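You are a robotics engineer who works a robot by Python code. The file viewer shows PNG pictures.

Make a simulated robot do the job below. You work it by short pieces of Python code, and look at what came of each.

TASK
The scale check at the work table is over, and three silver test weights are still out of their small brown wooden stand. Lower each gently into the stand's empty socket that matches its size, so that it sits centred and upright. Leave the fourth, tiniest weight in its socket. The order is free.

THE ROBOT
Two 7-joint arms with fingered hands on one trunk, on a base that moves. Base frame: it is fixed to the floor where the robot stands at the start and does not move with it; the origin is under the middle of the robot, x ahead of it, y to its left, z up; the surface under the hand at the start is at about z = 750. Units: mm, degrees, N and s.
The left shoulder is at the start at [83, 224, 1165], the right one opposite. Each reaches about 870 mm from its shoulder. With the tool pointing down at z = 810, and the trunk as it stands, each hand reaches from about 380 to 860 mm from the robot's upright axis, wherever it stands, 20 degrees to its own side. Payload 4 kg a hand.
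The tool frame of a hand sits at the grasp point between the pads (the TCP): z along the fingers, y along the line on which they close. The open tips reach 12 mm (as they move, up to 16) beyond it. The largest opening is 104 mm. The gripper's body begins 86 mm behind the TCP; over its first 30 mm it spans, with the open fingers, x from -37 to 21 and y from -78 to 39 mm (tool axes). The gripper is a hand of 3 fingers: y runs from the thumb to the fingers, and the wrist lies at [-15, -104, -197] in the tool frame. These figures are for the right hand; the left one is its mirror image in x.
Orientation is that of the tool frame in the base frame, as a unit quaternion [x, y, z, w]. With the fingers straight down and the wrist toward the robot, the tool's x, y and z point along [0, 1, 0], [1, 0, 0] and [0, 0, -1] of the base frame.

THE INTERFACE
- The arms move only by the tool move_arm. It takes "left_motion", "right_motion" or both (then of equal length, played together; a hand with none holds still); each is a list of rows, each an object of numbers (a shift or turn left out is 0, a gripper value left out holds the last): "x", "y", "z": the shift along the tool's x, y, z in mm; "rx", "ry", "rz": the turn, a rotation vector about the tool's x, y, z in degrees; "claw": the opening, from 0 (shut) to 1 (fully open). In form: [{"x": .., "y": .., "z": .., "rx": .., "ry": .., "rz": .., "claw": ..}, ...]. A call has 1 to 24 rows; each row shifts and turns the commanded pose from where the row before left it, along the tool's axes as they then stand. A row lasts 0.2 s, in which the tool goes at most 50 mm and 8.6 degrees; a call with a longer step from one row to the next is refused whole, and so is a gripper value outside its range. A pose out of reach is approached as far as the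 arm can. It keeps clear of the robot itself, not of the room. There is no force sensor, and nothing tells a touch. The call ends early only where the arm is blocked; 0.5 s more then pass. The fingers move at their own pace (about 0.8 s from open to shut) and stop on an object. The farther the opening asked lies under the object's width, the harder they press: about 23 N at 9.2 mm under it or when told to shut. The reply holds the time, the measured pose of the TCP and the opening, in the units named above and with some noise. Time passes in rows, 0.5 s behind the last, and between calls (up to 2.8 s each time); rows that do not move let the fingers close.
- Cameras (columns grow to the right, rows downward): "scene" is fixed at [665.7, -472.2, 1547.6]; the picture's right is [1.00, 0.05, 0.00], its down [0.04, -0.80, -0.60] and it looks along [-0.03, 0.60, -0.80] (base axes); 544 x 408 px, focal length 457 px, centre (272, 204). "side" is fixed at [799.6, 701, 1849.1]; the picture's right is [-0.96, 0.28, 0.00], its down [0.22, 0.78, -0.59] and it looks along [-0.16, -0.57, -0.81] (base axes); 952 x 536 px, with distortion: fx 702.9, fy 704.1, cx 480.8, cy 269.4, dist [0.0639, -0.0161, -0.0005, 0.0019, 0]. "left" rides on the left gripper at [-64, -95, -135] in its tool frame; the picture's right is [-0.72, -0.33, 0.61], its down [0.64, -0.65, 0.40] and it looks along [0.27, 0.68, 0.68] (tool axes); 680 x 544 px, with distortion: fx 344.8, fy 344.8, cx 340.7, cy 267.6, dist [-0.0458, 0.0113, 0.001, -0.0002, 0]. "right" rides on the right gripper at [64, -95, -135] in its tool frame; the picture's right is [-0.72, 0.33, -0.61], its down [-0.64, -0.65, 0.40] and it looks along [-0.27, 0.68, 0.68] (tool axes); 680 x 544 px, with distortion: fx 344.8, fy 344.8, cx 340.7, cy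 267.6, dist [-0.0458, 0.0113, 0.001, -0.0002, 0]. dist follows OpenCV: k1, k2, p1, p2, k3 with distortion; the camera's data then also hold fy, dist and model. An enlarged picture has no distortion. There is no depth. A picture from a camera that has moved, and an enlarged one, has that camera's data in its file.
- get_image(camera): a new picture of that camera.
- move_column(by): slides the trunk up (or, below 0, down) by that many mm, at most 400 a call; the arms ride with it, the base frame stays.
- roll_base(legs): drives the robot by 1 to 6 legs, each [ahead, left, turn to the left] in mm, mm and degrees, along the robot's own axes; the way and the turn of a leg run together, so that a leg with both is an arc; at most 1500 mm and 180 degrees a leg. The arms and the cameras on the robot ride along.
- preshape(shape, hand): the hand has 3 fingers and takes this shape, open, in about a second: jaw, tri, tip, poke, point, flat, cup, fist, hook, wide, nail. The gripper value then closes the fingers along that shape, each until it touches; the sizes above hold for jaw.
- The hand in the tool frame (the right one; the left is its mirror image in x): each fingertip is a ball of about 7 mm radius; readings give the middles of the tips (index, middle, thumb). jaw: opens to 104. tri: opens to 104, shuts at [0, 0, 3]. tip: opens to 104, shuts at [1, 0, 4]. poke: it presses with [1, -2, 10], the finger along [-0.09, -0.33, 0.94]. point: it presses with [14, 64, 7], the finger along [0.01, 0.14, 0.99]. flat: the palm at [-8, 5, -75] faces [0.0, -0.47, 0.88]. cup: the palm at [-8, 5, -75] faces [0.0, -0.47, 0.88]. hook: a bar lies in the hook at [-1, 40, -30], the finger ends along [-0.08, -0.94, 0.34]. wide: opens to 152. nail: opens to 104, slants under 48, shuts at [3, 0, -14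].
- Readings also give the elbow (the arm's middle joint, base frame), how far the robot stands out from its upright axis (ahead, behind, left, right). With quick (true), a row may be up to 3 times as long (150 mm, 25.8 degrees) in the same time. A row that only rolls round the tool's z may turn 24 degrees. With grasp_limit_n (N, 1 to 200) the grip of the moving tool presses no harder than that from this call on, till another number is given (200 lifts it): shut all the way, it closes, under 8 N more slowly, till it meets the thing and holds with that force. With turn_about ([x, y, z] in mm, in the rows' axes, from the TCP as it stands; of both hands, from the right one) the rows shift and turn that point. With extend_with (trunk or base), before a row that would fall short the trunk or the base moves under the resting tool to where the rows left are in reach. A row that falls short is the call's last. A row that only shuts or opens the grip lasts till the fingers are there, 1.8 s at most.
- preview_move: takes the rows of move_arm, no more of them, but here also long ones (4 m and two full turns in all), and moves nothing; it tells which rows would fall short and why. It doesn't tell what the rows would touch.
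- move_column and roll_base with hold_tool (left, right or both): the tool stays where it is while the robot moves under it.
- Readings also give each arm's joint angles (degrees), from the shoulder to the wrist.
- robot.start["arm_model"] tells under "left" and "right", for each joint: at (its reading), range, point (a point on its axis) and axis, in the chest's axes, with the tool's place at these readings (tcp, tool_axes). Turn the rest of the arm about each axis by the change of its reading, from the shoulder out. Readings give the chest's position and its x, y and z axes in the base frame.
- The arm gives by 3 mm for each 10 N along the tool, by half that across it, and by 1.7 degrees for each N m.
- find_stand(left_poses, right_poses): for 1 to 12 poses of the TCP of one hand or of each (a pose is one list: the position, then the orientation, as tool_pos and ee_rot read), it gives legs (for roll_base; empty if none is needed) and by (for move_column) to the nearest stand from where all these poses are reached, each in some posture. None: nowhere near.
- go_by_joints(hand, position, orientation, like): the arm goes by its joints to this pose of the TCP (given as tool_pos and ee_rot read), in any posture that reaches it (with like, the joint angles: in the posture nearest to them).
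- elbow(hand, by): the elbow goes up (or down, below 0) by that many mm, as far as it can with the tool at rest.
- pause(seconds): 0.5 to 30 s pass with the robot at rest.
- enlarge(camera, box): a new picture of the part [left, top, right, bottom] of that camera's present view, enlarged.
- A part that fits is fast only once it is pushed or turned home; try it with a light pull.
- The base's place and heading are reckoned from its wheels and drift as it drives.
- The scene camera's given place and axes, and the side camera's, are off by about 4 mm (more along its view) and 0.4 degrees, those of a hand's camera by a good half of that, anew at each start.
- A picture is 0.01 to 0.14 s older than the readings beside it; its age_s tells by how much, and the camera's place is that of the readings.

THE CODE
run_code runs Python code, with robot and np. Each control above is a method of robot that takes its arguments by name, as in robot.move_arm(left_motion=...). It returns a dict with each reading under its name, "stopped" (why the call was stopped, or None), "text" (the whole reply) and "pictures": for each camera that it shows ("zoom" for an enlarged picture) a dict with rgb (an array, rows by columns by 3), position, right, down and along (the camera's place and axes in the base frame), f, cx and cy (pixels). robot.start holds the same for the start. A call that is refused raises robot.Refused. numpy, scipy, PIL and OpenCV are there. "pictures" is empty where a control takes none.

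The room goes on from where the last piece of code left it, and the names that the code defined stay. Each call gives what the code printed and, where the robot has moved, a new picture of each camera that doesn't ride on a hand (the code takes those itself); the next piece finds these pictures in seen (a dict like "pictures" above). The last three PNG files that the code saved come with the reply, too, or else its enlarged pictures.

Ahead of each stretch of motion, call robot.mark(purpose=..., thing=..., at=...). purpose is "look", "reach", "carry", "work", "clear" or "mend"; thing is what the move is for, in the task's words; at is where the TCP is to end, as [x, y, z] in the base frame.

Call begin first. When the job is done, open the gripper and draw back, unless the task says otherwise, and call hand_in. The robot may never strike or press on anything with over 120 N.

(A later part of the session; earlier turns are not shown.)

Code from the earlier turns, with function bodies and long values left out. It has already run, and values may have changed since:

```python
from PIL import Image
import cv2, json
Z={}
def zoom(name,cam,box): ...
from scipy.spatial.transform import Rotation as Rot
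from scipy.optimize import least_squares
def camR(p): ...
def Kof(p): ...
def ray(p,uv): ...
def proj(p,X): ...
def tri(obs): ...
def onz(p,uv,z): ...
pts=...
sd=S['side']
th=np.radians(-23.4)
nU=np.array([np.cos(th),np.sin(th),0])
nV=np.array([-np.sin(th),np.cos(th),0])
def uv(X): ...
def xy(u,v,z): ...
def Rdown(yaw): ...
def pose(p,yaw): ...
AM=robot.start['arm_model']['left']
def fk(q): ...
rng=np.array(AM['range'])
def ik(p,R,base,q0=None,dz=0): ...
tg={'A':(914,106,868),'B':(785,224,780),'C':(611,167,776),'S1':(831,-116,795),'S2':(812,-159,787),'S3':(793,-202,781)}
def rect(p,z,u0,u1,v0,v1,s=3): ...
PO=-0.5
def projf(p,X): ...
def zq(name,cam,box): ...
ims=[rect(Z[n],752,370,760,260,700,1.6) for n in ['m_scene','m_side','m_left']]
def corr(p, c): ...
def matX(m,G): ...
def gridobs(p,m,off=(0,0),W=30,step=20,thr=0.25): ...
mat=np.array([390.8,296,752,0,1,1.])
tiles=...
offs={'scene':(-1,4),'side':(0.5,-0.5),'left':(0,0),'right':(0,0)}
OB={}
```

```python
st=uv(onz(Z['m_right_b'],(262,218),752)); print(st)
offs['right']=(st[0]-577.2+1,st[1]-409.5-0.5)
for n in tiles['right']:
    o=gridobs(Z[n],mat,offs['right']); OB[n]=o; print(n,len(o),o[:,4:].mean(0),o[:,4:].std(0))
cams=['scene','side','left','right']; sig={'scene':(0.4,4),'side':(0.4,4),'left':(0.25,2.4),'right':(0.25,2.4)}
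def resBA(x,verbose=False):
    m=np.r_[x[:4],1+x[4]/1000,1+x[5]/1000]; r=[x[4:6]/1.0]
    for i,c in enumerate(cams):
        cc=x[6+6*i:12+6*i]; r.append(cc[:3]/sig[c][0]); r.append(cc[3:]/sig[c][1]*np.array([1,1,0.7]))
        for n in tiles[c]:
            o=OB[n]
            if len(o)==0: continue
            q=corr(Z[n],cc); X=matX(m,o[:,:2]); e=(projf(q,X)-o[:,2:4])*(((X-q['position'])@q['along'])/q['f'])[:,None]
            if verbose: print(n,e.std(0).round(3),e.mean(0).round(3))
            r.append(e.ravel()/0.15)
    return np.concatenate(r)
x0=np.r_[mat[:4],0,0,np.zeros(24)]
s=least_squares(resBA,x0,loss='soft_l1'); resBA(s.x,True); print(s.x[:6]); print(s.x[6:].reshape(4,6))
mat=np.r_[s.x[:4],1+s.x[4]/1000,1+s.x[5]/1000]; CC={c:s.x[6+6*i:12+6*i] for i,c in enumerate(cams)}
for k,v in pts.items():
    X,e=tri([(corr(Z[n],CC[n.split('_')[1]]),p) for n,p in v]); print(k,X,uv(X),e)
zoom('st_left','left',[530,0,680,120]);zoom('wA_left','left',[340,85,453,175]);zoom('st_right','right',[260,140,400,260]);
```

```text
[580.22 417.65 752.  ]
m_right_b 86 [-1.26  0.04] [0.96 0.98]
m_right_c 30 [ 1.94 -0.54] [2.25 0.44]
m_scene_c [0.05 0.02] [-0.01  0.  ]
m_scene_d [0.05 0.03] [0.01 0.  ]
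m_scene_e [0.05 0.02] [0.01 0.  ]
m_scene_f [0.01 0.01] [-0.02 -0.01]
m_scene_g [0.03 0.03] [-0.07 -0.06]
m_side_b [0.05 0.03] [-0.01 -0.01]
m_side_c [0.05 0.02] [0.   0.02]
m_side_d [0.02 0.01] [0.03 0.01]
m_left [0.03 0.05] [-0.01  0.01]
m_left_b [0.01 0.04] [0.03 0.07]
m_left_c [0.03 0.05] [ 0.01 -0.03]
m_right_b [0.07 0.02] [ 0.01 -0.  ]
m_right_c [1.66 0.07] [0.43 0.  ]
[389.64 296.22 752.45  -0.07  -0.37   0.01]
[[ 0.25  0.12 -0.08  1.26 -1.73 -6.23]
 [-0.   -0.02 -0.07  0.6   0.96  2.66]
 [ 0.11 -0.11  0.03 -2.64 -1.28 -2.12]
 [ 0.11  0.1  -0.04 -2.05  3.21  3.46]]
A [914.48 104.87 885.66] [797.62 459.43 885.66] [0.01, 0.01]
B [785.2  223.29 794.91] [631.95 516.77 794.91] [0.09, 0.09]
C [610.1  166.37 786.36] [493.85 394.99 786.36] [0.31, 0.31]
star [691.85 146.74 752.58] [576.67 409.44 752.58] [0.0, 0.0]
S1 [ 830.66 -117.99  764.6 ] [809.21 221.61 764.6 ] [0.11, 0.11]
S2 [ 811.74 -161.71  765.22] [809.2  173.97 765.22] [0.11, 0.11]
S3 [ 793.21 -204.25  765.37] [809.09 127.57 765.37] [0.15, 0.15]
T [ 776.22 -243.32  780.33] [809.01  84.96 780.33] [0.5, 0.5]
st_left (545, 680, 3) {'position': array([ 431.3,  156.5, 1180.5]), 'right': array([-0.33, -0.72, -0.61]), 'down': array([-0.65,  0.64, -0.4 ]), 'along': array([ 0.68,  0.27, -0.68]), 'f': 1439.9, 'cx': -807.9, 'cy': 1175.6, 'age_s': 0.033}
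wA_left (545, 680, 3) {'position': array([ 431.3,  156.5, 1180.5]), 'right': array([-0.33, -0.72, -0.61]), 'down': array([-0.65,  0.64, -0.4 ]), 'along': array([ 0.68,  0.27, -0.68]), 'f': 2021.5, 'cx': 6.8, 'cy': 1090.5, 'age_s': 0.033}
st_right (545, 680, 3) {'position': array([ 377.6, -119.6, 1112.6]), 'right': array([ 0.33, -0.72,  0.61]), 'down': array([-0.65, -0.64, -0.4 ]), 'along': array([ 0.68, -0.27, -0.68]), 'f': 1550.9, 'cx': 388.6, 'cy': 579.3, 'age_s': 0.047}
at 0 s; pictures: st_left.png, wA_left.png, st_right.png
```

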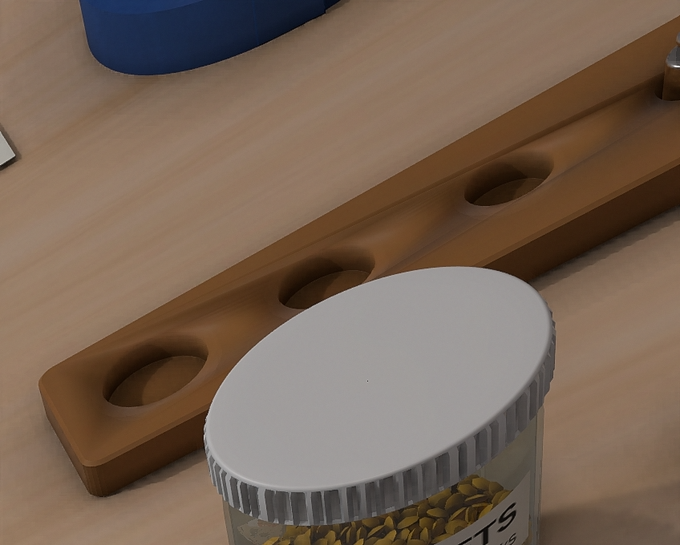

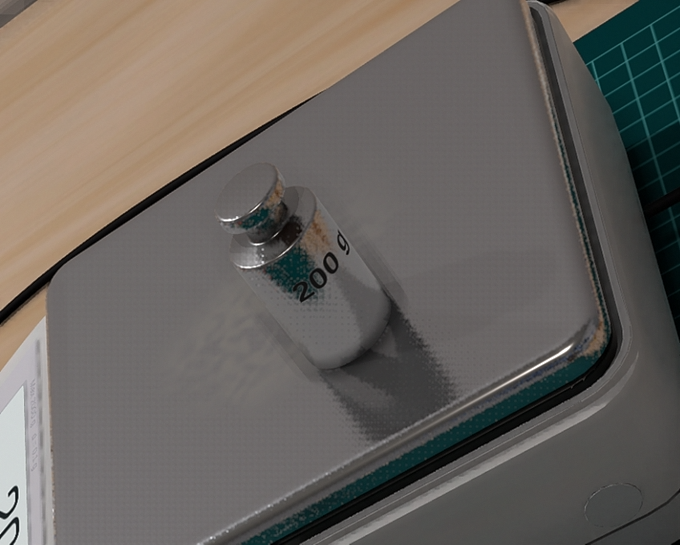

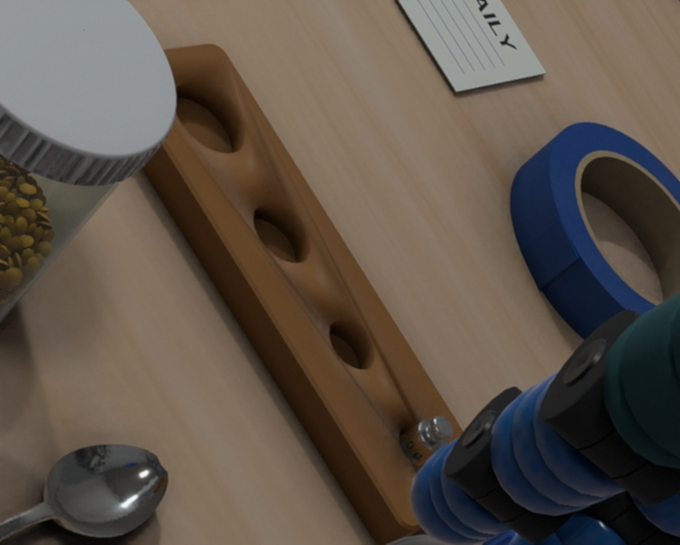

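```python
def C_(n): return corr(Z[n],CC[n.split('_')[1]])
def circ(c,r,ax=(0,0,1),n=90):
    ax=np.array(ax,float);ax/=np.linalg.norm(ax); e1=np.cross(ax,[0,1,0.01]);e1/=np.linalg.norm(e1);e2=np.cross(ax,e1)
    t=np.linspace(0,2*np.pi,n,endpoint=False); return np.array(c,float)+r*(np.outer(np.cos(t),e1)+np.outer(np.sin(t),e2))
def crop(p,center,half,curves=(),size=420,gam=0.75,cols=None):
    c=projf(p,np.array(center,float))[0]; d=(np.array(center)-p['position'])@p['along']; h=half*p['f']/d; k=size/(2*h)
    M=np.array([[k,0,-(c[0]-h)*k+0.5*k-0.5],[0,k,-(c[1]-h)*k+0.5*k-0.5]])
    im=cv2.warpAffine(p['rgb'],M,(size,size),flags=cv2.INTER_CUBIC)
    im=(255*(im/255.)**gam).astype(np.uint8)
    for i,cv in enumerate(curves):
        q=(projf(p,cv)-(c-h))*k-0.5; col=[(255,0,0),(0,255,0),(255,255,0),(0,200,255),(255,0,255)][(cols[i] if cols else i)%5]
        for a in q: cv2.circle(im,(int(round(a[0]*16)),int(round(a[1]*16))),12,col,-1,cv2.LINE_AA,4)
    return im
zq('s1_scene','scene',[335,285,403,353]);zq('s3_scene','scene',[322,320,390,388])
SO={'S1':(809.2,221.6,15.3),'S2':(809.2,174.0,12.6),'S3':(809.1,127.6,10.4)}
Z['st_side_2']=Z['st_side2']
rows=[]
for k,(u,v,r) in SO.items():
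    cs=[circ(xy(u,v,765.2),r,n=36),circ(xy(u,v,757),r,n=36)]
    rows.append(np.hstack([crop(C_(n),xy(u,v,765),22,cs) for n in ['s1_scene' if k!='S3' else 's3_scene','st_side_2','st_left','st_right']]))
Image.fromarray(np.vstack(rows)).save('sock.png')
```

```text
at 0 s; pictures: sock.png
```

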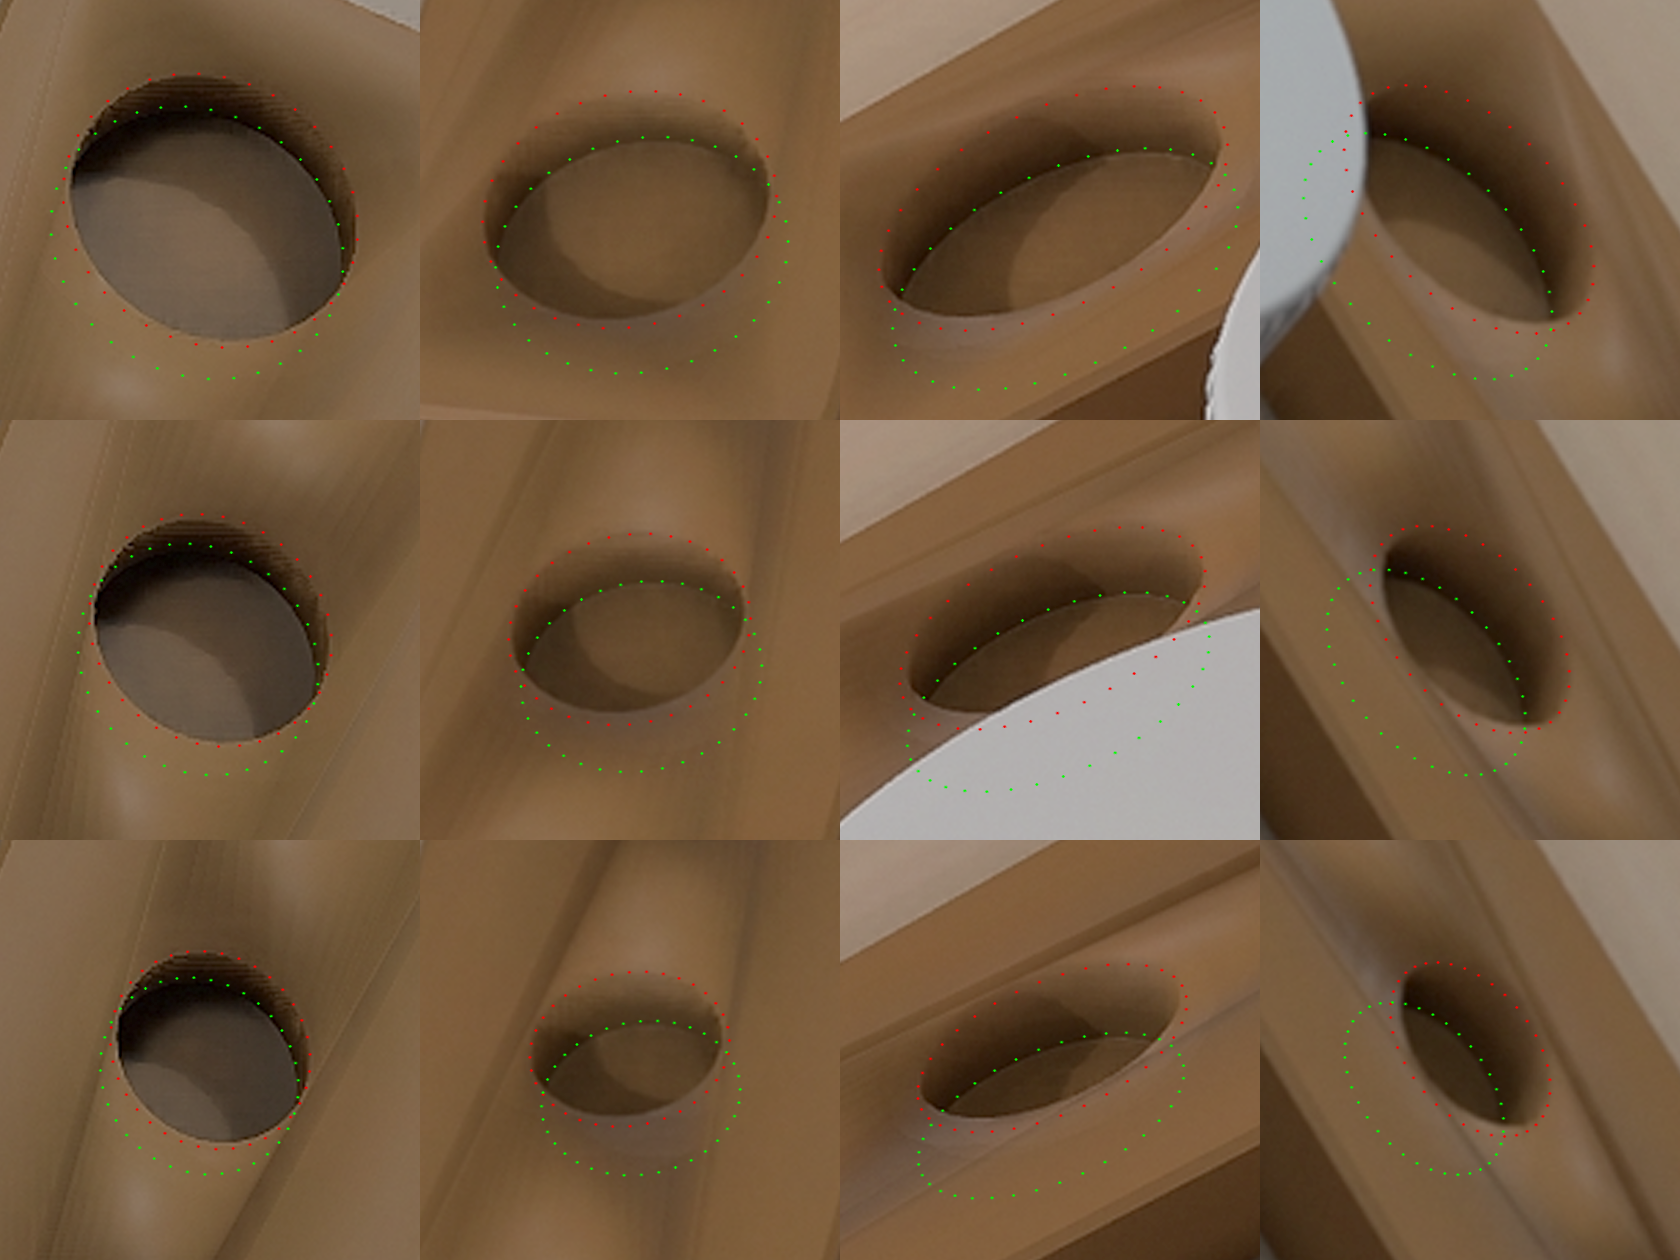

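```python
from scipy.ndimage import map_coordinates
from scipy.optimize import minimize
def edge_score(p,c,r,mask=None,sg=1.0,n=120,ax=(0,0,1),dr=0.25):
    if '_g' not in p: p['_g']=cv2.GaussianBlur(np.log(p['rgb'].astype(np.float32).mean(2)+15),(0,0),sg)
    a=projf(p,circ(c,r+dr,ax,n))-0.5;b=projf(p,circ(c,r-dr,ax,n))-0.5
    e=map_coordinates(p['_g'],a[:,::-1].T,order=1)-map_coordinates(p['_g'],b[:,::-1].T,order=1)
    d=circ(c,1,ax,n)-c; w=(np.array(p['position'])-c); w[2]=0; w/=np.linalg.norm(w)
    return e,d@w
for k,(u,v,r) in SO.items():
    ps=[C_(n) for n in ['s1_scene' if k!='S3' else 's3_scene','st_side_2','st_left','st_right']]
    if k=='S2': ps.pop(2)
    def f(x):
        t=0
        for p in ps:
            e,fw=edge_score(p,xy(x[0],x[1],x[2]),x[3]); t+=np.tanh(e[fw>-0.1]/0.2).sum()
            e,fw=edge_score(p,xy(x[0],x[1],x[4]),x[3]); t-=np.tanh(e[fw<-0.6]/0.2).sum()
        return -t
    x0=np.array([u,v,766.3,r-0.4,757.2])
    o=minimize(f,x0,method='Nelder-Mead',options={'initial_simplex':np.vstack([x0,x0+np.eye(5)*0.4]),'xatol':0.01}); print(k,o.x,o.fun)
    SO[k]=tuple(o.x[[0,1,3]])
zq('wB_scene','scene',[300,130,390,198]);zq('wC_scene','scene',[220,150,310,218]);zq('wB_left','left',[340,205,453,295]);zq('wC_left','left',[445,270,558,360])
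Z['wB_side']=Z['wC_side']=Z['wBC_side']
WT={'A':dict(u=797.6,v=459.4,z0=832,zs=872,zt=885.7,r=13.5,rk=10),'B':dict(u=632,v=516.8,z0=752.5,zs=784,zt=795,r=10.7,rk=7.5),'C':dict(u=493.9,v=395,z0=752.5,zs=777.5,zt=786.3,r=8.5,rk=6)}
def showW():
    rows=[]
    for k,w in WT.items():
        cs=[circ(xy(w['u'],w['v'],w['z0']),w['r'],n=36),circ(xy(w['u'],w['v'],w['zs']),w['r'],n=36),circ(xy(w['u'],w['v'],w['zt']),w['rk'],n=36)]
        rows.append(np.hstack([crop(C_('w'+k+'_'+n),xy(w['u'],w['v'],(w['z0']+w['zt'])/2),w['r']*2.5,cs,size=480,gam=0.6) for n in ['scene','side','left']]))
    Image.fromarray(np.vstack(rows)).save('wts.png')
showW()
```

```text
S1 [809.57 221.56 766.15  14.83 756.57] -241.59808349609375
S2 [809.48 173.54 766.09  12.06 756.58] -188.1609649658203
S3 [809.49 127.53 766.04   9.86 756.63] -267.73724365234375
at 0 s; pictures: wts.png
```

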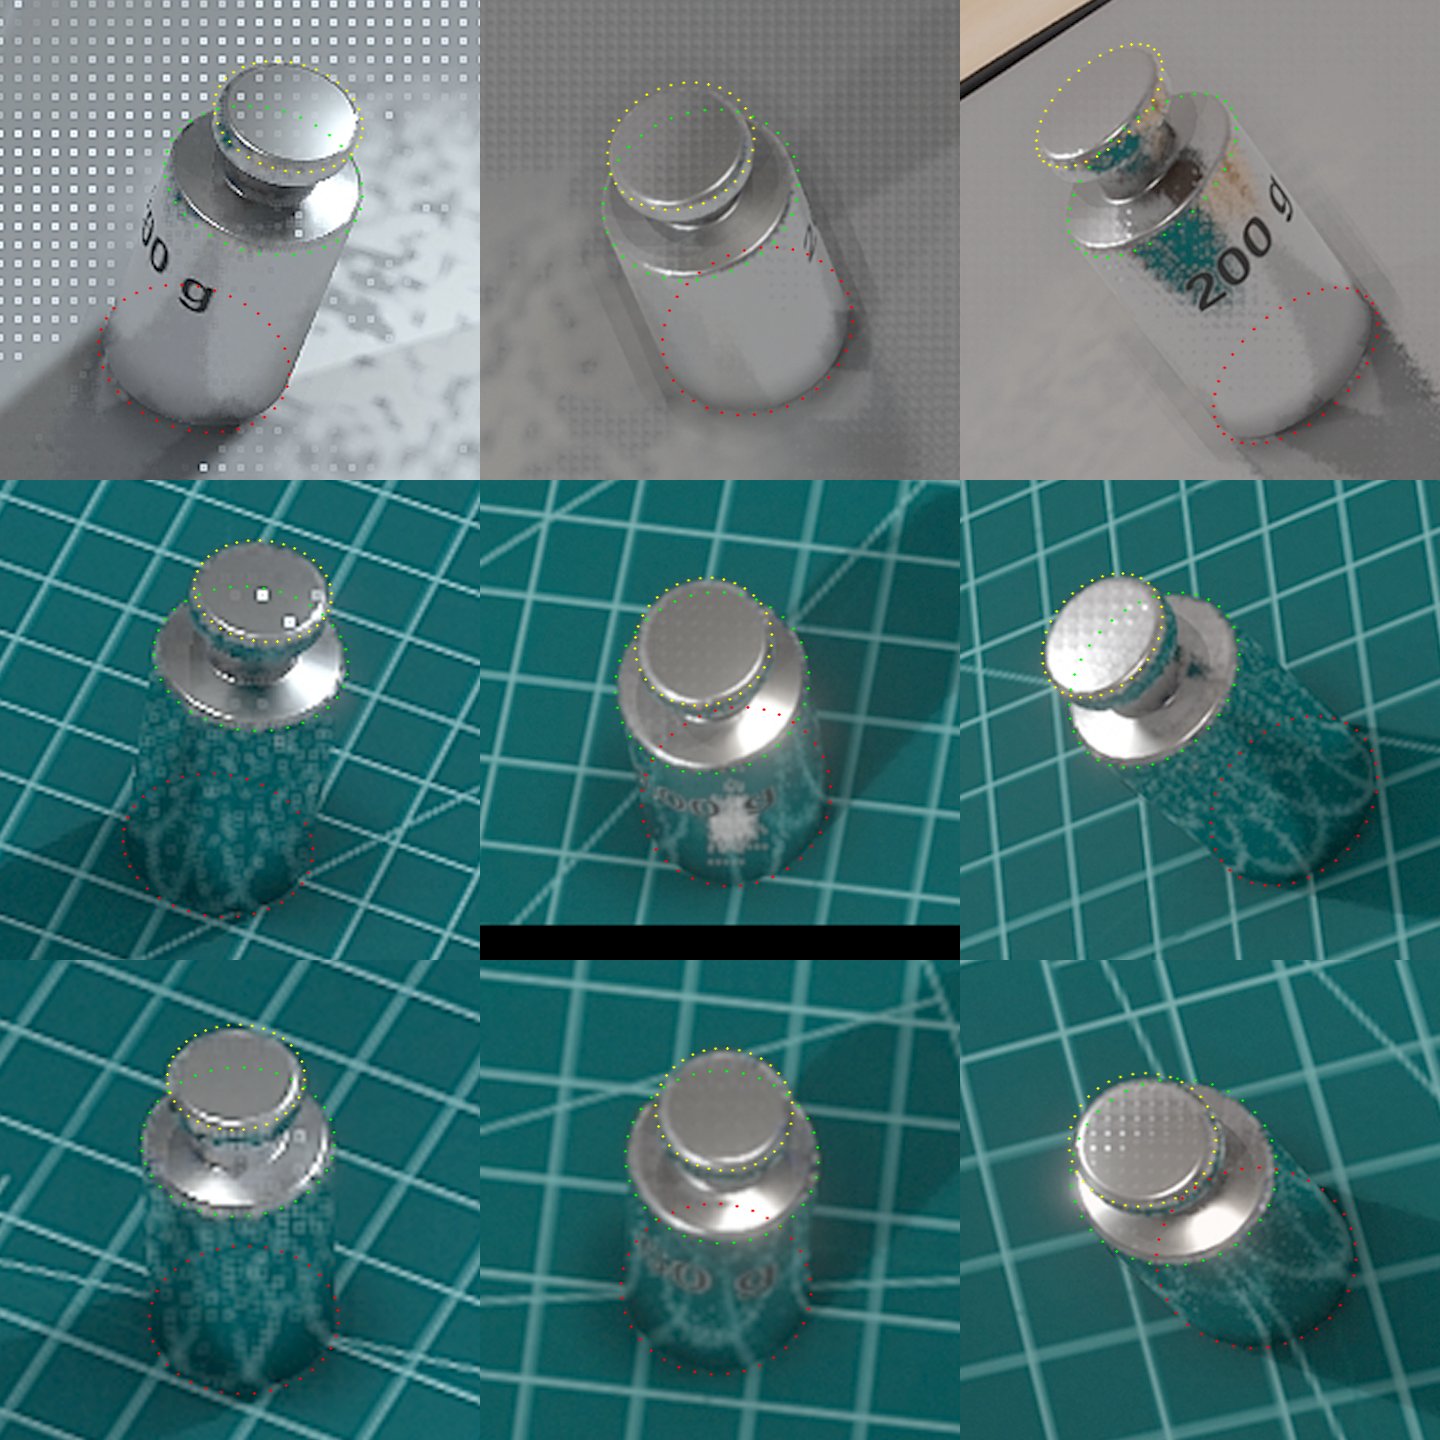

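```python
WT['A'].update(r=13.4); WT['B'].update(r=10.6); WT['C'].update(r=8.45)
print('leg',uv(onz(Z['left0'],(168,520),300)),uv(onz(Z['left0'],(168,520),0)))
robot.mark(purpose='reach',thing='largest silver test weight (200 g) on the scale',at=[914,105,868])
r=robot.roll_base(legs=[[100,20,-23.2]]); print(r['text']); last=r
p=robot.get_image(camera='left')['pictures']['left']; Z['l1_left']=p; Image.fromarray(p['rgb']).save('l1.png')
```

```text
leg [ 180.42 1863.03  300.  ] [ 128.21 2390.5     0.  ]
clock: 6.2
left_tool_pos: [670.2, -5.8, 1046.4]
left_ee_rot: [0.836, 0.549, 0.0, 0.0]
left_opening: 103.7
left_shape: jaw
left_fingertips: [[-6.5, 57.3, 2.9], [11.2, 58.7, 5.3], [0.1, -58.9, 1.7]]
left_joint angles: [39.8, 41.1, -6.3, 125.6, 42.3, -115.4, 38.9]
left_elbow: [532.3, 255.7, 1003.2]
right_tool_pos: [460.6, -354.1, 978.7]
right_ee_rot: [0.835, 0.55, -0.001, -0.001]
right_opening: 103.9
right_shape: jaw
right_fingertips: [[5.7, 57.4, 3.4], [-11.3, 59.1, 3.9], [0.1, -58.8, 1.7]]
right_joint angles: [30.5, 45.3, -16.7, 137.8, 39.3, -109.5, 51.4]
right_elbow: [160.6, -495.2, 983.6]
trunk travel left (down, up): [-575.0, 365.0]
robot x, y, heading: [97.8, 1.6, -23.2]
stands out: [602.0, 330.0, 485.0, 504.0]
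chest position: [101.8, 1.4, 1159.1]
chest axes: [[0.9181, -0.3962, -0.0019], [0.3962, 0.9182, -0.0025], [0.0027, 0.0015, 1.0]]
at 6 s; pictures: scene, side, l1.png
```

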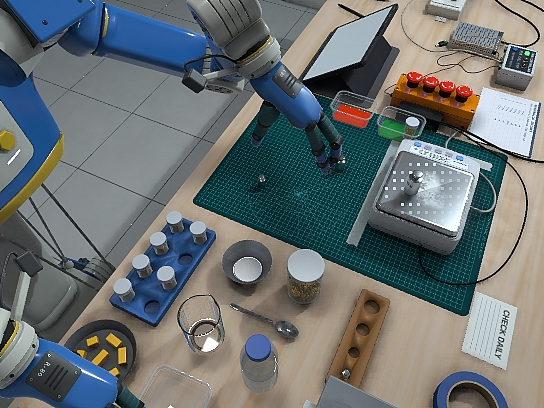

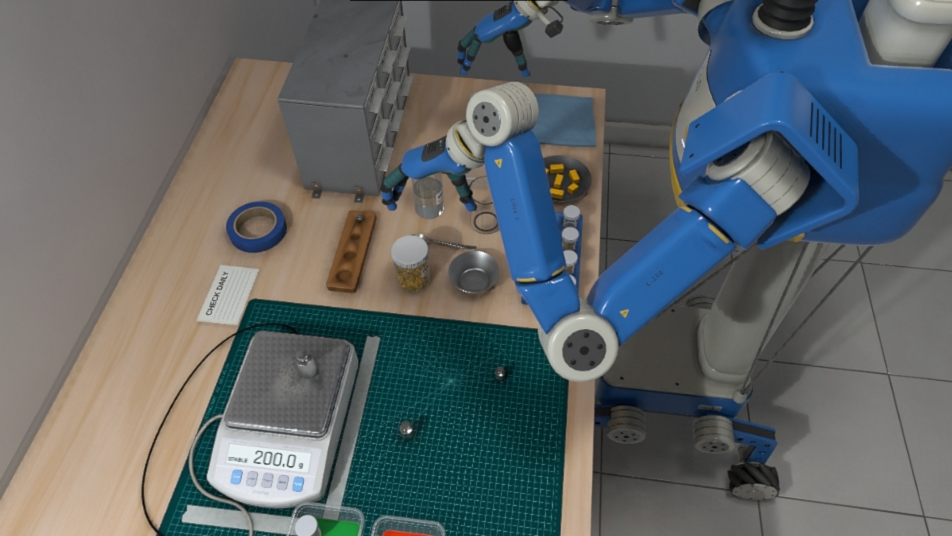

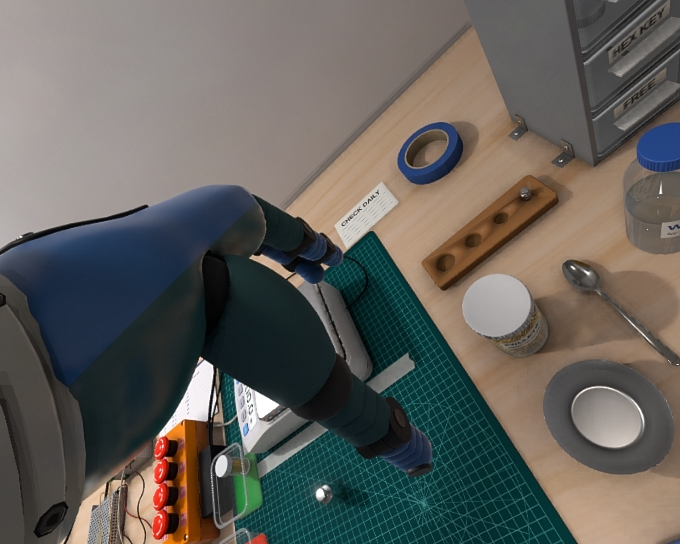

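```python
def toolT(r,h='left'): return np.array(r[h+'_tool_pos'],float),Rot.from_quat(r[h+'_ee_rot']).as_matrix()
zq('g1a_left','left',[340,220,500,400]);zq('g1b_left','left',[400,380,600,544]);zq('g1c_left','left',[200,440,420,544]);zq('g1s_left','left',[410,170,570,298])
for n in ['g1a_left','g1b_left','g1c_left','g1s_left']: print(Z[n]['position'],Z[n]['along'].tolist())
q=C_('g1b_left'); 
Image.fromarray(np.hstack([rect(q,mat[2],480,720,270,500,3),rect(C_('m_side'),mat[2],480,720,270,500,3)])).save('rect.png')
P,R=toolT(last); tipsW=np.array(last['left_fingertips'])@R.T+P
def zat(name,cam,X,half=None):
    base=corr(robot.get_image(camera=cam)['pictures'][cam],CC[cam]); c=projf(base,np.array(X,float))[0]
    H,W=base['rgb'].shape[:2]; hw=W/12 if half is None else max(W/12,half*base['f']/((np.array(X)-base['position'])@base['along'])*W/H); hh=hw*H/W
    x0=np.clip(c[0]-hw,0,W-2*hw);y0=np.clip(c[1]-hh,0,H-2*hh)
    return zq(name,cam,[x0,y0,x0+2*hw,y0+2*hh])
def sph(p,c,r,n=36): return circ(c,r,np.array(c)-p['position'],n)
rows=[]
for nm,X in (('f',tipsW[:2].mean(0)),('t',tipsW[2])):
    row=[]
    for cam in ['scene','side','left']:
        zat('tip1'+nm+'_'+cam,cam,X,26); p=C_('tip1'+nm+'_'+cam)
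        row.append(crop(p,X,24,[sph(p,t,7) for t in tipsW],size=500,gam=0.6))
    rows.append(np.hstack(row))
Image.fromarray(np.vstack(rows)).save('tips.png')
```

```text
[ 557.1  -27.  1181.8] [0.7327, -0.0248, -0.68]
[ 557.1  -27.  1181.8] [0.7327, -0.0248, -0.68]
[ 557.1  -27.  1181.8] [0.7327, -0.0248, -0.68]
[ 557.1  -27.  1181.8] [0.7327, -0.0248, -0.68]
at 6 s; pictures: rect.png, tips.png
```

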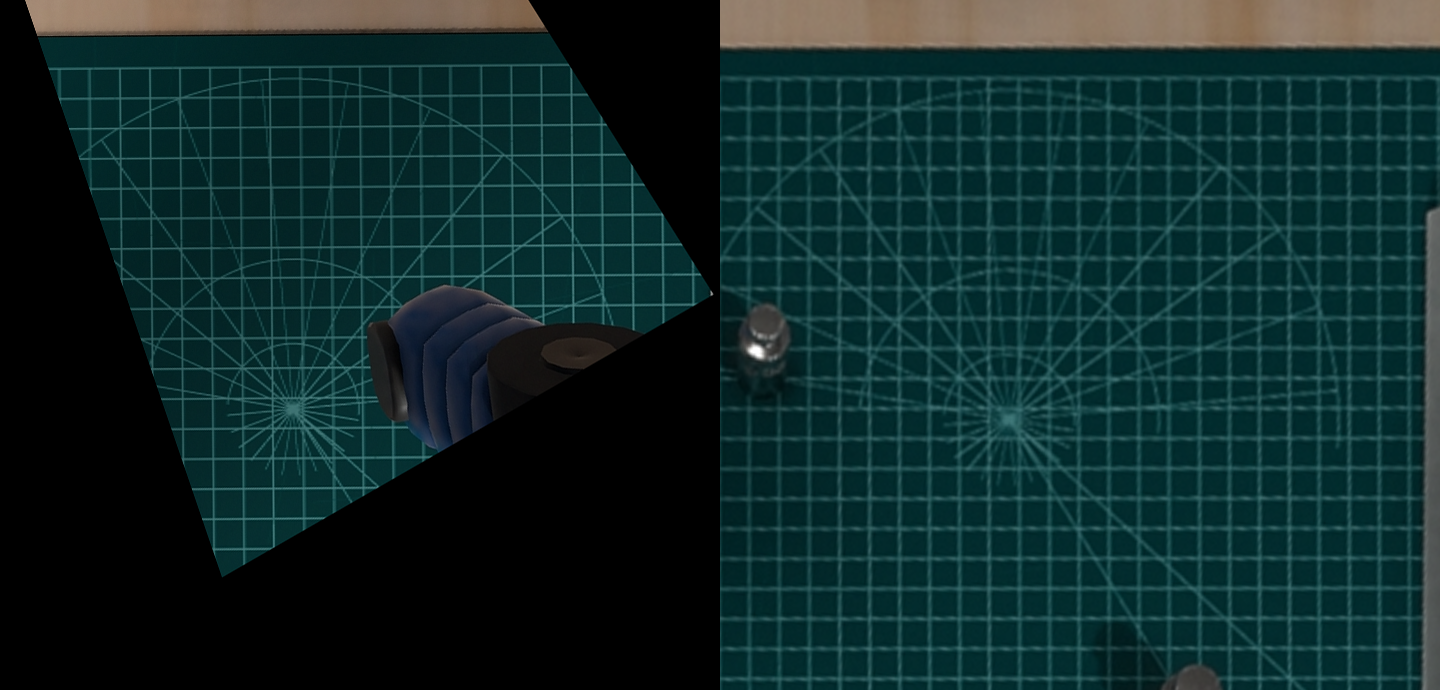

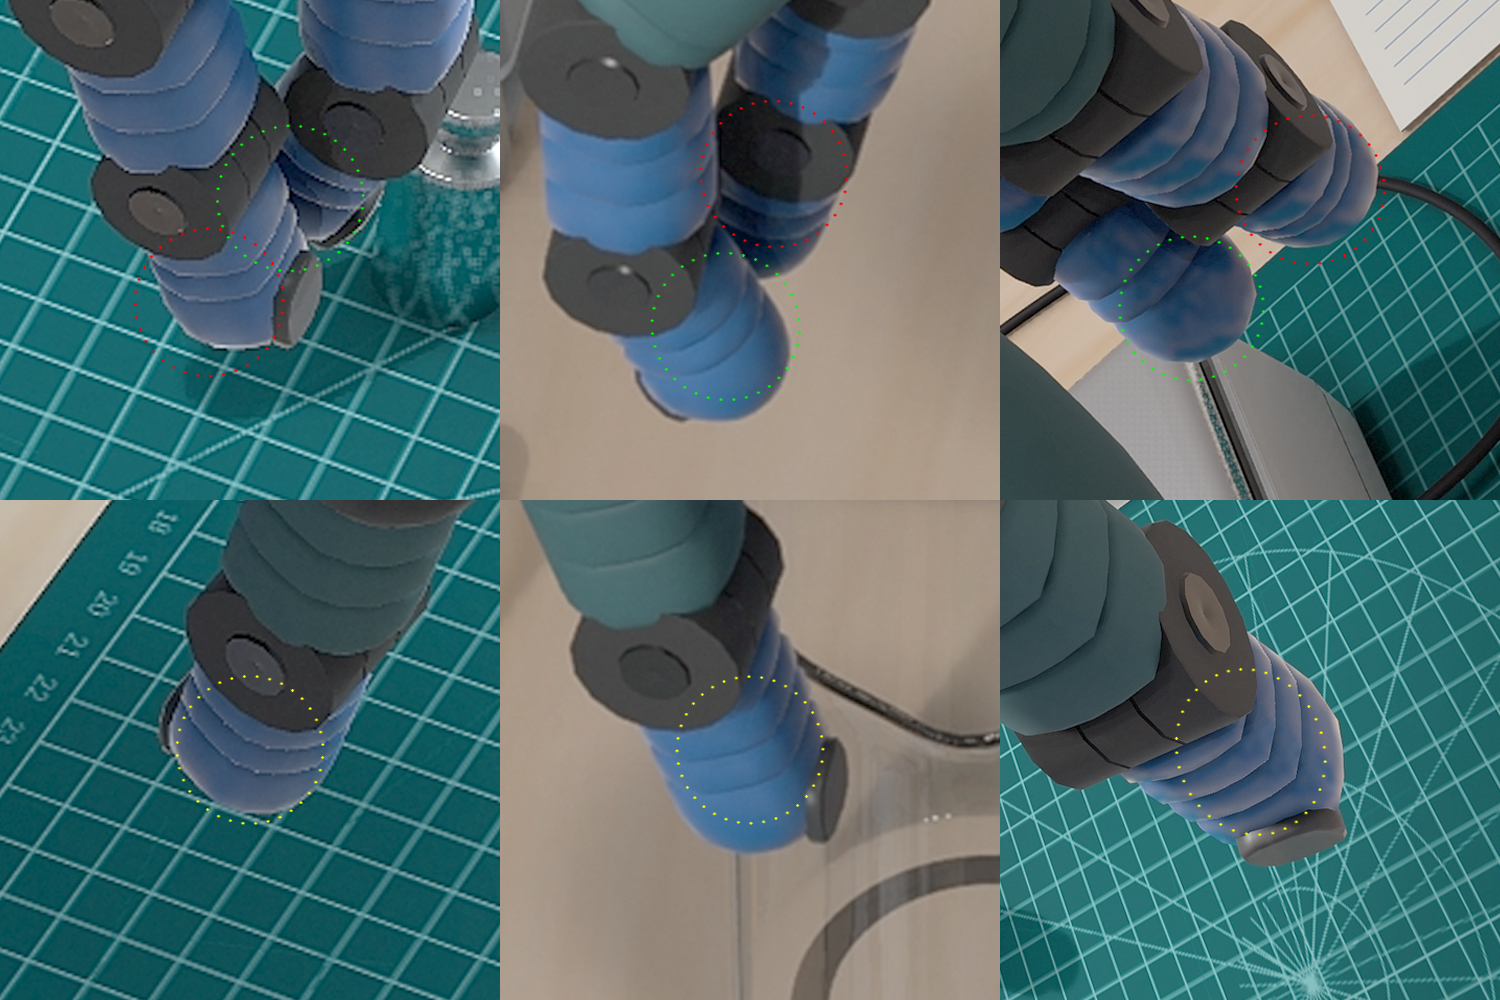

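```python
def Tm(R,p): T=np.eye(4);T[:3,:3]=R;T[:3,3]=p;return T
def camT(p): return Tm(camR(p).T,p['position'])
def withT(p,T):
    q={k:v for k,v in p.items()}; q['right'],q['down'],q['along']=T[:3,:3].T; q['position']=T[:3,3].copy(); return q
def dT(c): return Tm(Rot.from_rotvec(np.radians(c[:3])).as_matrix(),c[3:6])
def pnp(names,T0,off=(0,0),prior=(0.5,3),verbose=True):
    T=T0.copy()
    for it in range(2):
        ob=[(n,gridobs(withT(Z[n],T),mat,off if it==0 else (0,0))) for n in names]; ob=[(n,o) for n,o in ob if len(o)]
        def f(c):
            r=[]
            for n,o in ob:
                q=withT(Z[n],T0@dT(c)); X=matX(mat,o[:,:2]); r.append(((projf(q,X)-o[:,2:4])*(((X-q['position'])@q['along'])/q['f'])[:,None]).ravel()/0.1)
            return np.concatenate(r+[c[:3]/prior[0],c[3:]/prior[1]])
        s=least_squares(f,np.zeros(6),loss='soft_l1'); T=T0@dT(s.x)
    if verbose: print('pnp',[(n,len(o)) for n,o in ob],'rms',(np.median(abs(s.fun[:-6]))*0.148).round(3),'sd',np.sqrt(np.diag(np.linalg.inv(s.jac.T@s.jac))))
    return T
Tc_read1=camT(Z['g1b_left'])
Tc1=pnp(['g1a_left','g1b_left','g1c_left'],camT(C_('g1b_left')),off=(0.8,-3.3))
Tc_read0=camT(Z['m_left']); Tc0=camT(C_('m_left'))
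D=Tc1@np.linalg.inv(camT(C_('g1b_left')))
print('D rot',np.degrees(Rot.from_matrix(D[:3,:3]).as_rotvec()),'shift at tcp',uv((D@np.r_[P,1])[:3]-P))
for nm,rr,tc in (('0',robot.start,Tc_read0),('1',last,Tc_read1)):
    p_,R_=toolT(rr); M=np.linalg.inv(Tm(R_,p_))@tc; print(M[:3].round(4).tolist())
def uncrop(p,center,half,size,px):
    c=projf(p,np.array(center,float))[0]; d=(np.array(center)-p['position'])@p['along']; h=half*p['f']/d; k=size/(2*h)
    return np.array(px)/k+(c-h)
Xf=tipsW[:2].mean(0); Xt=tipsW[2]
def o_(n,X,px):
    p=C_(n); q=uncrop(p,X,24,500,px)
    return (withT(p,Tc1) if n.endswith('left') else p,q)
obs={0:[o_('tip1f_scene',Xf,(228,282)),o_('tip1f_side',Xf,(265,210)),o_('tip1f_left',Xf,(312,180))],
1:[o_('tip1f_side',Xf,(225,354)),o_('tip1f_left',Xf,(190,296))],
2:[o_('tip1t_scene',Xt,(250,243)),o_('tip1t_side',Xt,(250,278)),o_('tip1t_left',Xt,(266,262))]}
for i,o in obs.items():
    X,e=tri(o); print(i,uv(X-tipsW[i]),e, uv(X-(D@np.r_[tipsW[i],1])[:3]))
q=withT(Z['g1s_left'],Tc1)
Image.fromarray(np.hstack([crop(q,xy(u,v,765),22,[circ(xy(u,v,766.1),r,n=36),circ(xy(u,v,756.6),r,n=36)]) for u,v,r in SO.values()])).save('s.png')
```

```text
pnp [('g1a_left', 33), ('g1b_left', 24), ('g1c_left', 48)] rms 0.038 sd [0.01 0.02 0.01 0.15 0.11 0.05]
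D rot [0.02 0.04 0.42] shift at tcp [ 0.29  4.44 -1.53]
[[-0.7181, 0.6414, 0.2699, -63.3902], [-0.3265, -0.6531, 0.6833, -95.4902], [0.6146, 0.4026, 0.6784, -134.3755]]
[[-0.7192, 0.6408, 0.2684, -64.3976], [-0.3277, -0.6536, 0.6822, -95.3624], [0.6126, 0.4027, 0.6801, -135.4]]
0 [ 0.32  3.92 -0.86] [0.11, 0.13, 0.07] [-0.02 -0.93  0.72]
1 [-0.55  3.55  0.31] [0.16, 0.16] [-0.76 -1.31  1.89]
2 [-0.95  2.5  -1.35] [0.47, 0.64, 0.58] [-1.24 -1.51  0.14]
at 6 s; pictures: s.png
```

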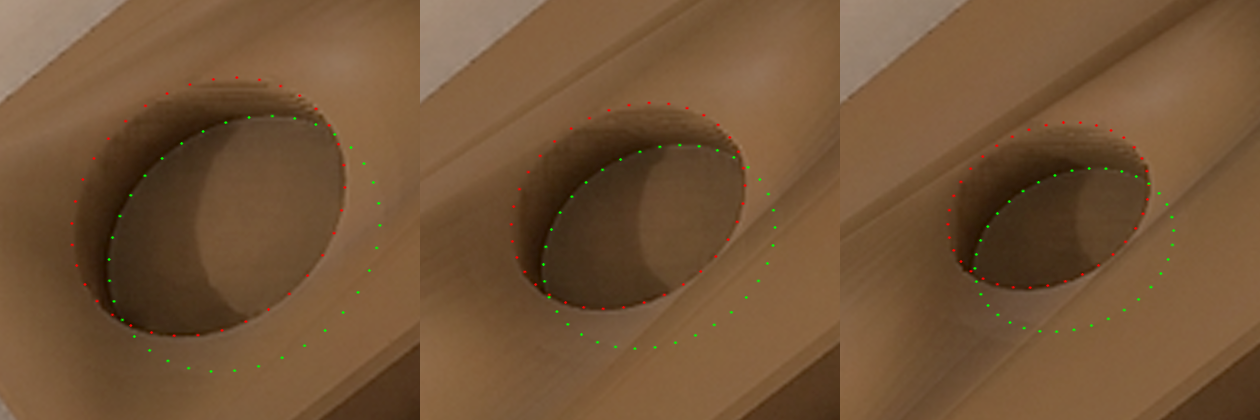

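```python
from scipy.interpolate import CubicSpline, PchipInterpolator
from scipy.spatial.transform import Slerp
Dr=Rot.from_euler('z',0.42,degrees=True).as_matrix()
P1=P+xy(-0.4,3.3,-0.6); DW=Tm(Dr,P1-Dr@P)      # reading frame -> camera world
Rread=Tc_read1[:3,:3]@np.array([[-0.7186,0.6411,0.2692],[-0.3271,-0.6533,0.6828],[0.6136,0.4026,0.6793]]).T
Rread=Rot.from_matrix(Rread).as_matrix()
Ttool=Tm(Dr@Rread,P1); MT=np.linalg.inv(Ttool)@Tc1; print(MT.round(3))
cmd=Ttool.copy(); claw=1.0
def readW(r): p_,R_=toolT(r); return DW@Tm(R_,p_)
def toread(X): return [round(float(a),1) for a in (np.linalg.inv(DW)@np.r_[X,1])[:3]]
def bez(ctrl,n=400):
    c=np.array(ctrl,float); t=np.linspace(0,1,n)[:,None]; from math import comb
    k=len(c)-1; return sum(comb(k,i)*t**i*(1-t)**(k-i)*c[i] for i in range(k+1))
def mkrows(path,R1,n,claw1=None,T0=None,cl=(0.1,0.7),ease=True,rot=(0.05,0.9)):
    T0=cmd if T0 is None else T0
    L=np.r_[0,np.cumsum(np.linalg.norm(np.diff(path,axis=0),axis=1))]+np.arange(len(path))*1e-9
    t=np.arange(1,n+1)/n; s=(t*t*(3-2*t)) if ease else t
    sl=Slerp([0,1],Rot.from_matrix([T0[:3,:3],R1])); rows=[];T=T0.copy();Ts=[]
    for ti,si in zip(t,s):
        p=np.array([np.interp(si*L[-1],L,path[:,j]) for j in range(3)]); R_=sl(np.clip((si-rot[0])/(rot[1]-rot[0]),0,1)).as_matrix()
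        d=T[:3,:3].T@(p-T[:3,3]); w=np.degrees(Rot.from_matrix(T[:3,:3].T@R_).as_rotvec())
        row=dict(zip(['x','y','z','rx','ry','rz'],[round(float(a),3) for a in np.r_[d,w]]))
        if claw1 is not None: row['claw']=round(float(claw+(claw1-claw)*np.clip((ti-cl[0])/(cl[1]-cl[0]),0,1)),4)
        rows.append(row); T=Tm(R_,p); Ts.append(T)
    return rows,T
def go(rows,T,**kw):
    global cmd,claw,last
    r=robot.move_arm(left_motion=rows,**kw); last=r; cmd=T
    for a in rows: claw=a.get('claw',claw)
    Tr=readW(r); print('stopped',r['stopped'],'t',r['clock'],'cmd',uv(cmd[:3,3]),'read',uv(Tr[:3,3]),'dR',np.degrees(Rot.from_matrix(cmd[:3,:3].T@Tr[:3,:3]).as_rotvec()),'\n open',r['left_opening'],r['left_fingertips'],r['left_joint angles'],'elbow',uv(r['left_elbow']),'chest',r['chest position'])
    return r
YAW=-31; RG=Rdown(YAW)
wA=xy(WT['A']['u'],WT['A']['v'],0)
pre=wA-RG@np.array([2.0,0,0]); pre[2]=903
p0=cmd[:3,3]; path=bez([p0,p0+(pre-p0)*np.array([0.6,0.6,0.15]),pre+[0,0,70],pre])
rows,T=mkrows(path,RG,13,claw1=0.44)
print([round(np.linalg.norm([a['x'],a['y'],a['z']])) for a in rows])
pv=robot.preview_move(left_motion=rows); print(pv['text'])
```

```text
[[  -0.72    0.64    0.27  -62.9 ]
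 [  -0.33   -0.66    0.68  -94.41]
 [   0.61    0.4     0.68 -137.98]
 [   0.      0.      0.      1.  ]]
[5, 15, 23, 29, 33, 36, 37, 36, 33, 29, 23, 15, 5]
every row is in reach
left fingertips at the last pose, as now bent (base frame): [[958.0, 63.0, 902.0], [967.0, 77.0, 901.0], [861.0, 129.0, 903.0]]
at 6 s; pictures: scene, side
```

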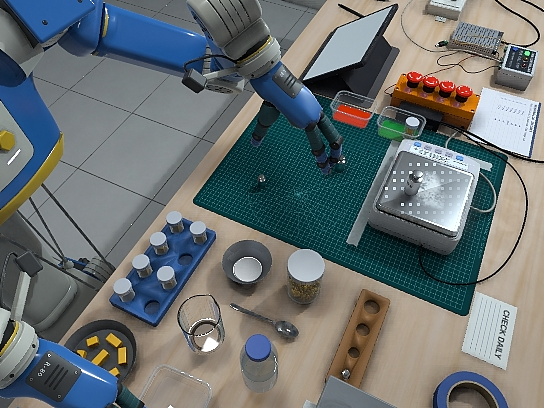

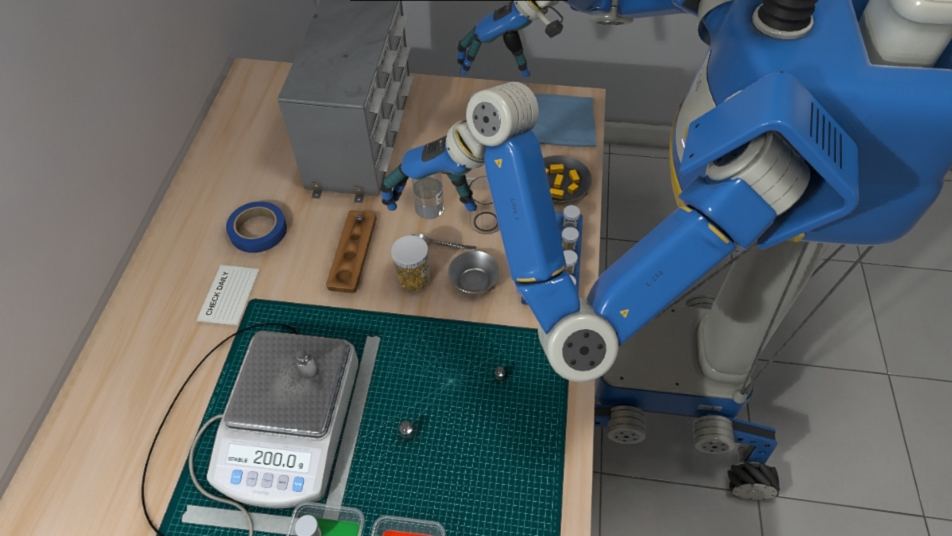

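```python
robot.mark(purpose='reach',thing='largest silver test weight (200 g) on the scale',at=toread([pre[0],pre[1],868]))
r=go(rows,T)
def hand_est(r=None):
    p=robot.get_image(camera='left')['pictures']['left']
    return p,DW@camT(p)@dT(np.zeros(6))@MC
MC=np.linalg.inv(DW@Tc_read1)@Tc1
p,Tc=hand_est(); Z['l2_left']=p; Image.fromarray(p['rgb']).save('l2.png')
print('tool by cam reading',uv((Tc@np.linalg.inv(MT))[:3,3]))
```

```text
stopped None t 10.0 cmd [797.34 457.42 903.  ] read [794.73 456.52 904.9 ] dR [0.2  0.11 0.01] 
 open 45.0 [[-5.1, 30.1, 3.6], [11.2, 30.5, 3.8], [0.0, -30.4, 2.6]] [41.6, 47.6, -10.4, 67.3, 52.4, -70.2, -6.0] elbow [ 380.32  470.76 1028.4 ] chest [102.4, 1.2, 1158.5]
tool by cam reading [795.12 458.31 904.84]
at 10 s; pictures: scene, side, l2.png
```

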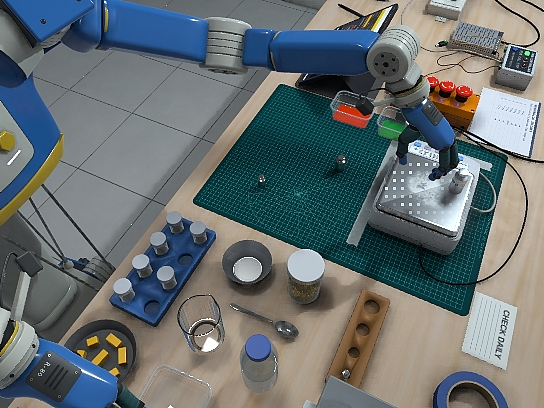

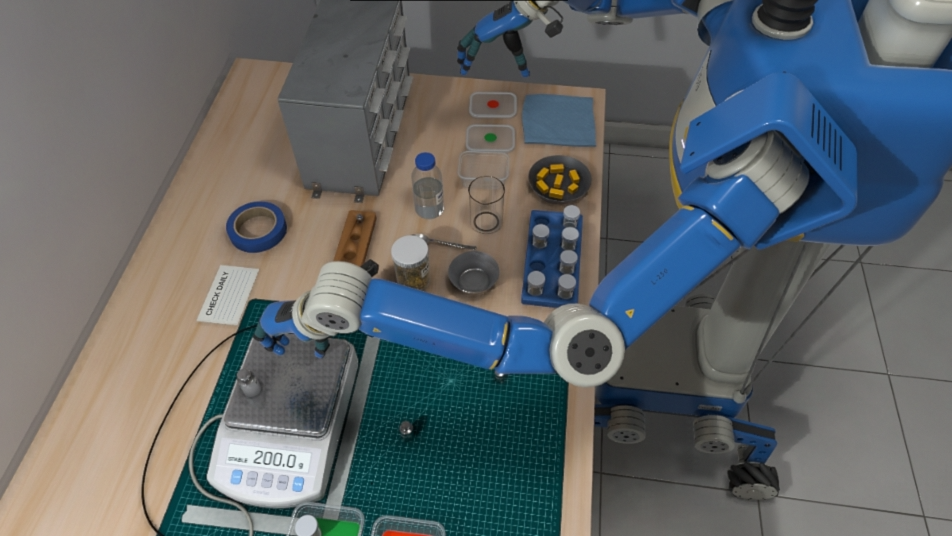

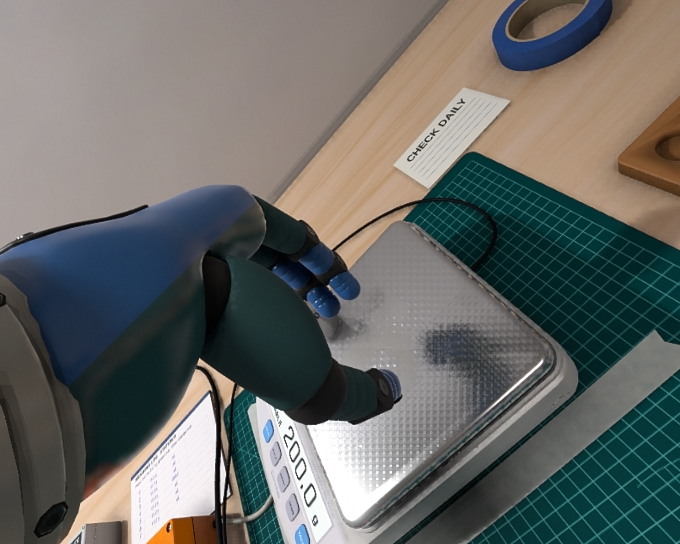

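```python
zoom('wA2_scene','scene',[410,146,500,214]); zoom('wA2_side','side',[190,325,348,415])
q=withT(Z['l2_left'],Tc)
```

```text
wA2_scene (408, 544, 3) {'position': array([ 665.7, -472.2, 1547.6]), 'right': array([1.  , 0.05, 0.  ]), 'down': array([ 0.04, -0.8 , -0.6 ]), 'along': array([-0.03,  0.6 , -0.8 ]), 'f': 2744.2, 'cx': -826.0, 'cy': 348.0, 'age_s': 0.039}
wA2_side (537, 952, 3) {'position': array([ 799.6,  701. , 1849.1]), 'right': array([-0.96,  0.28,  0.  ]), 'down': array([ 0.22,  0.78, -0.59]), 'along': array([-0.16, -0.57, -0.81]), 'f': 4201.0, 'cx': 1733.4, 'cy': -329.1, 'age_s': 0.042}
at 10 s; pictures: wA2_scene.png, wA2_side.png
```

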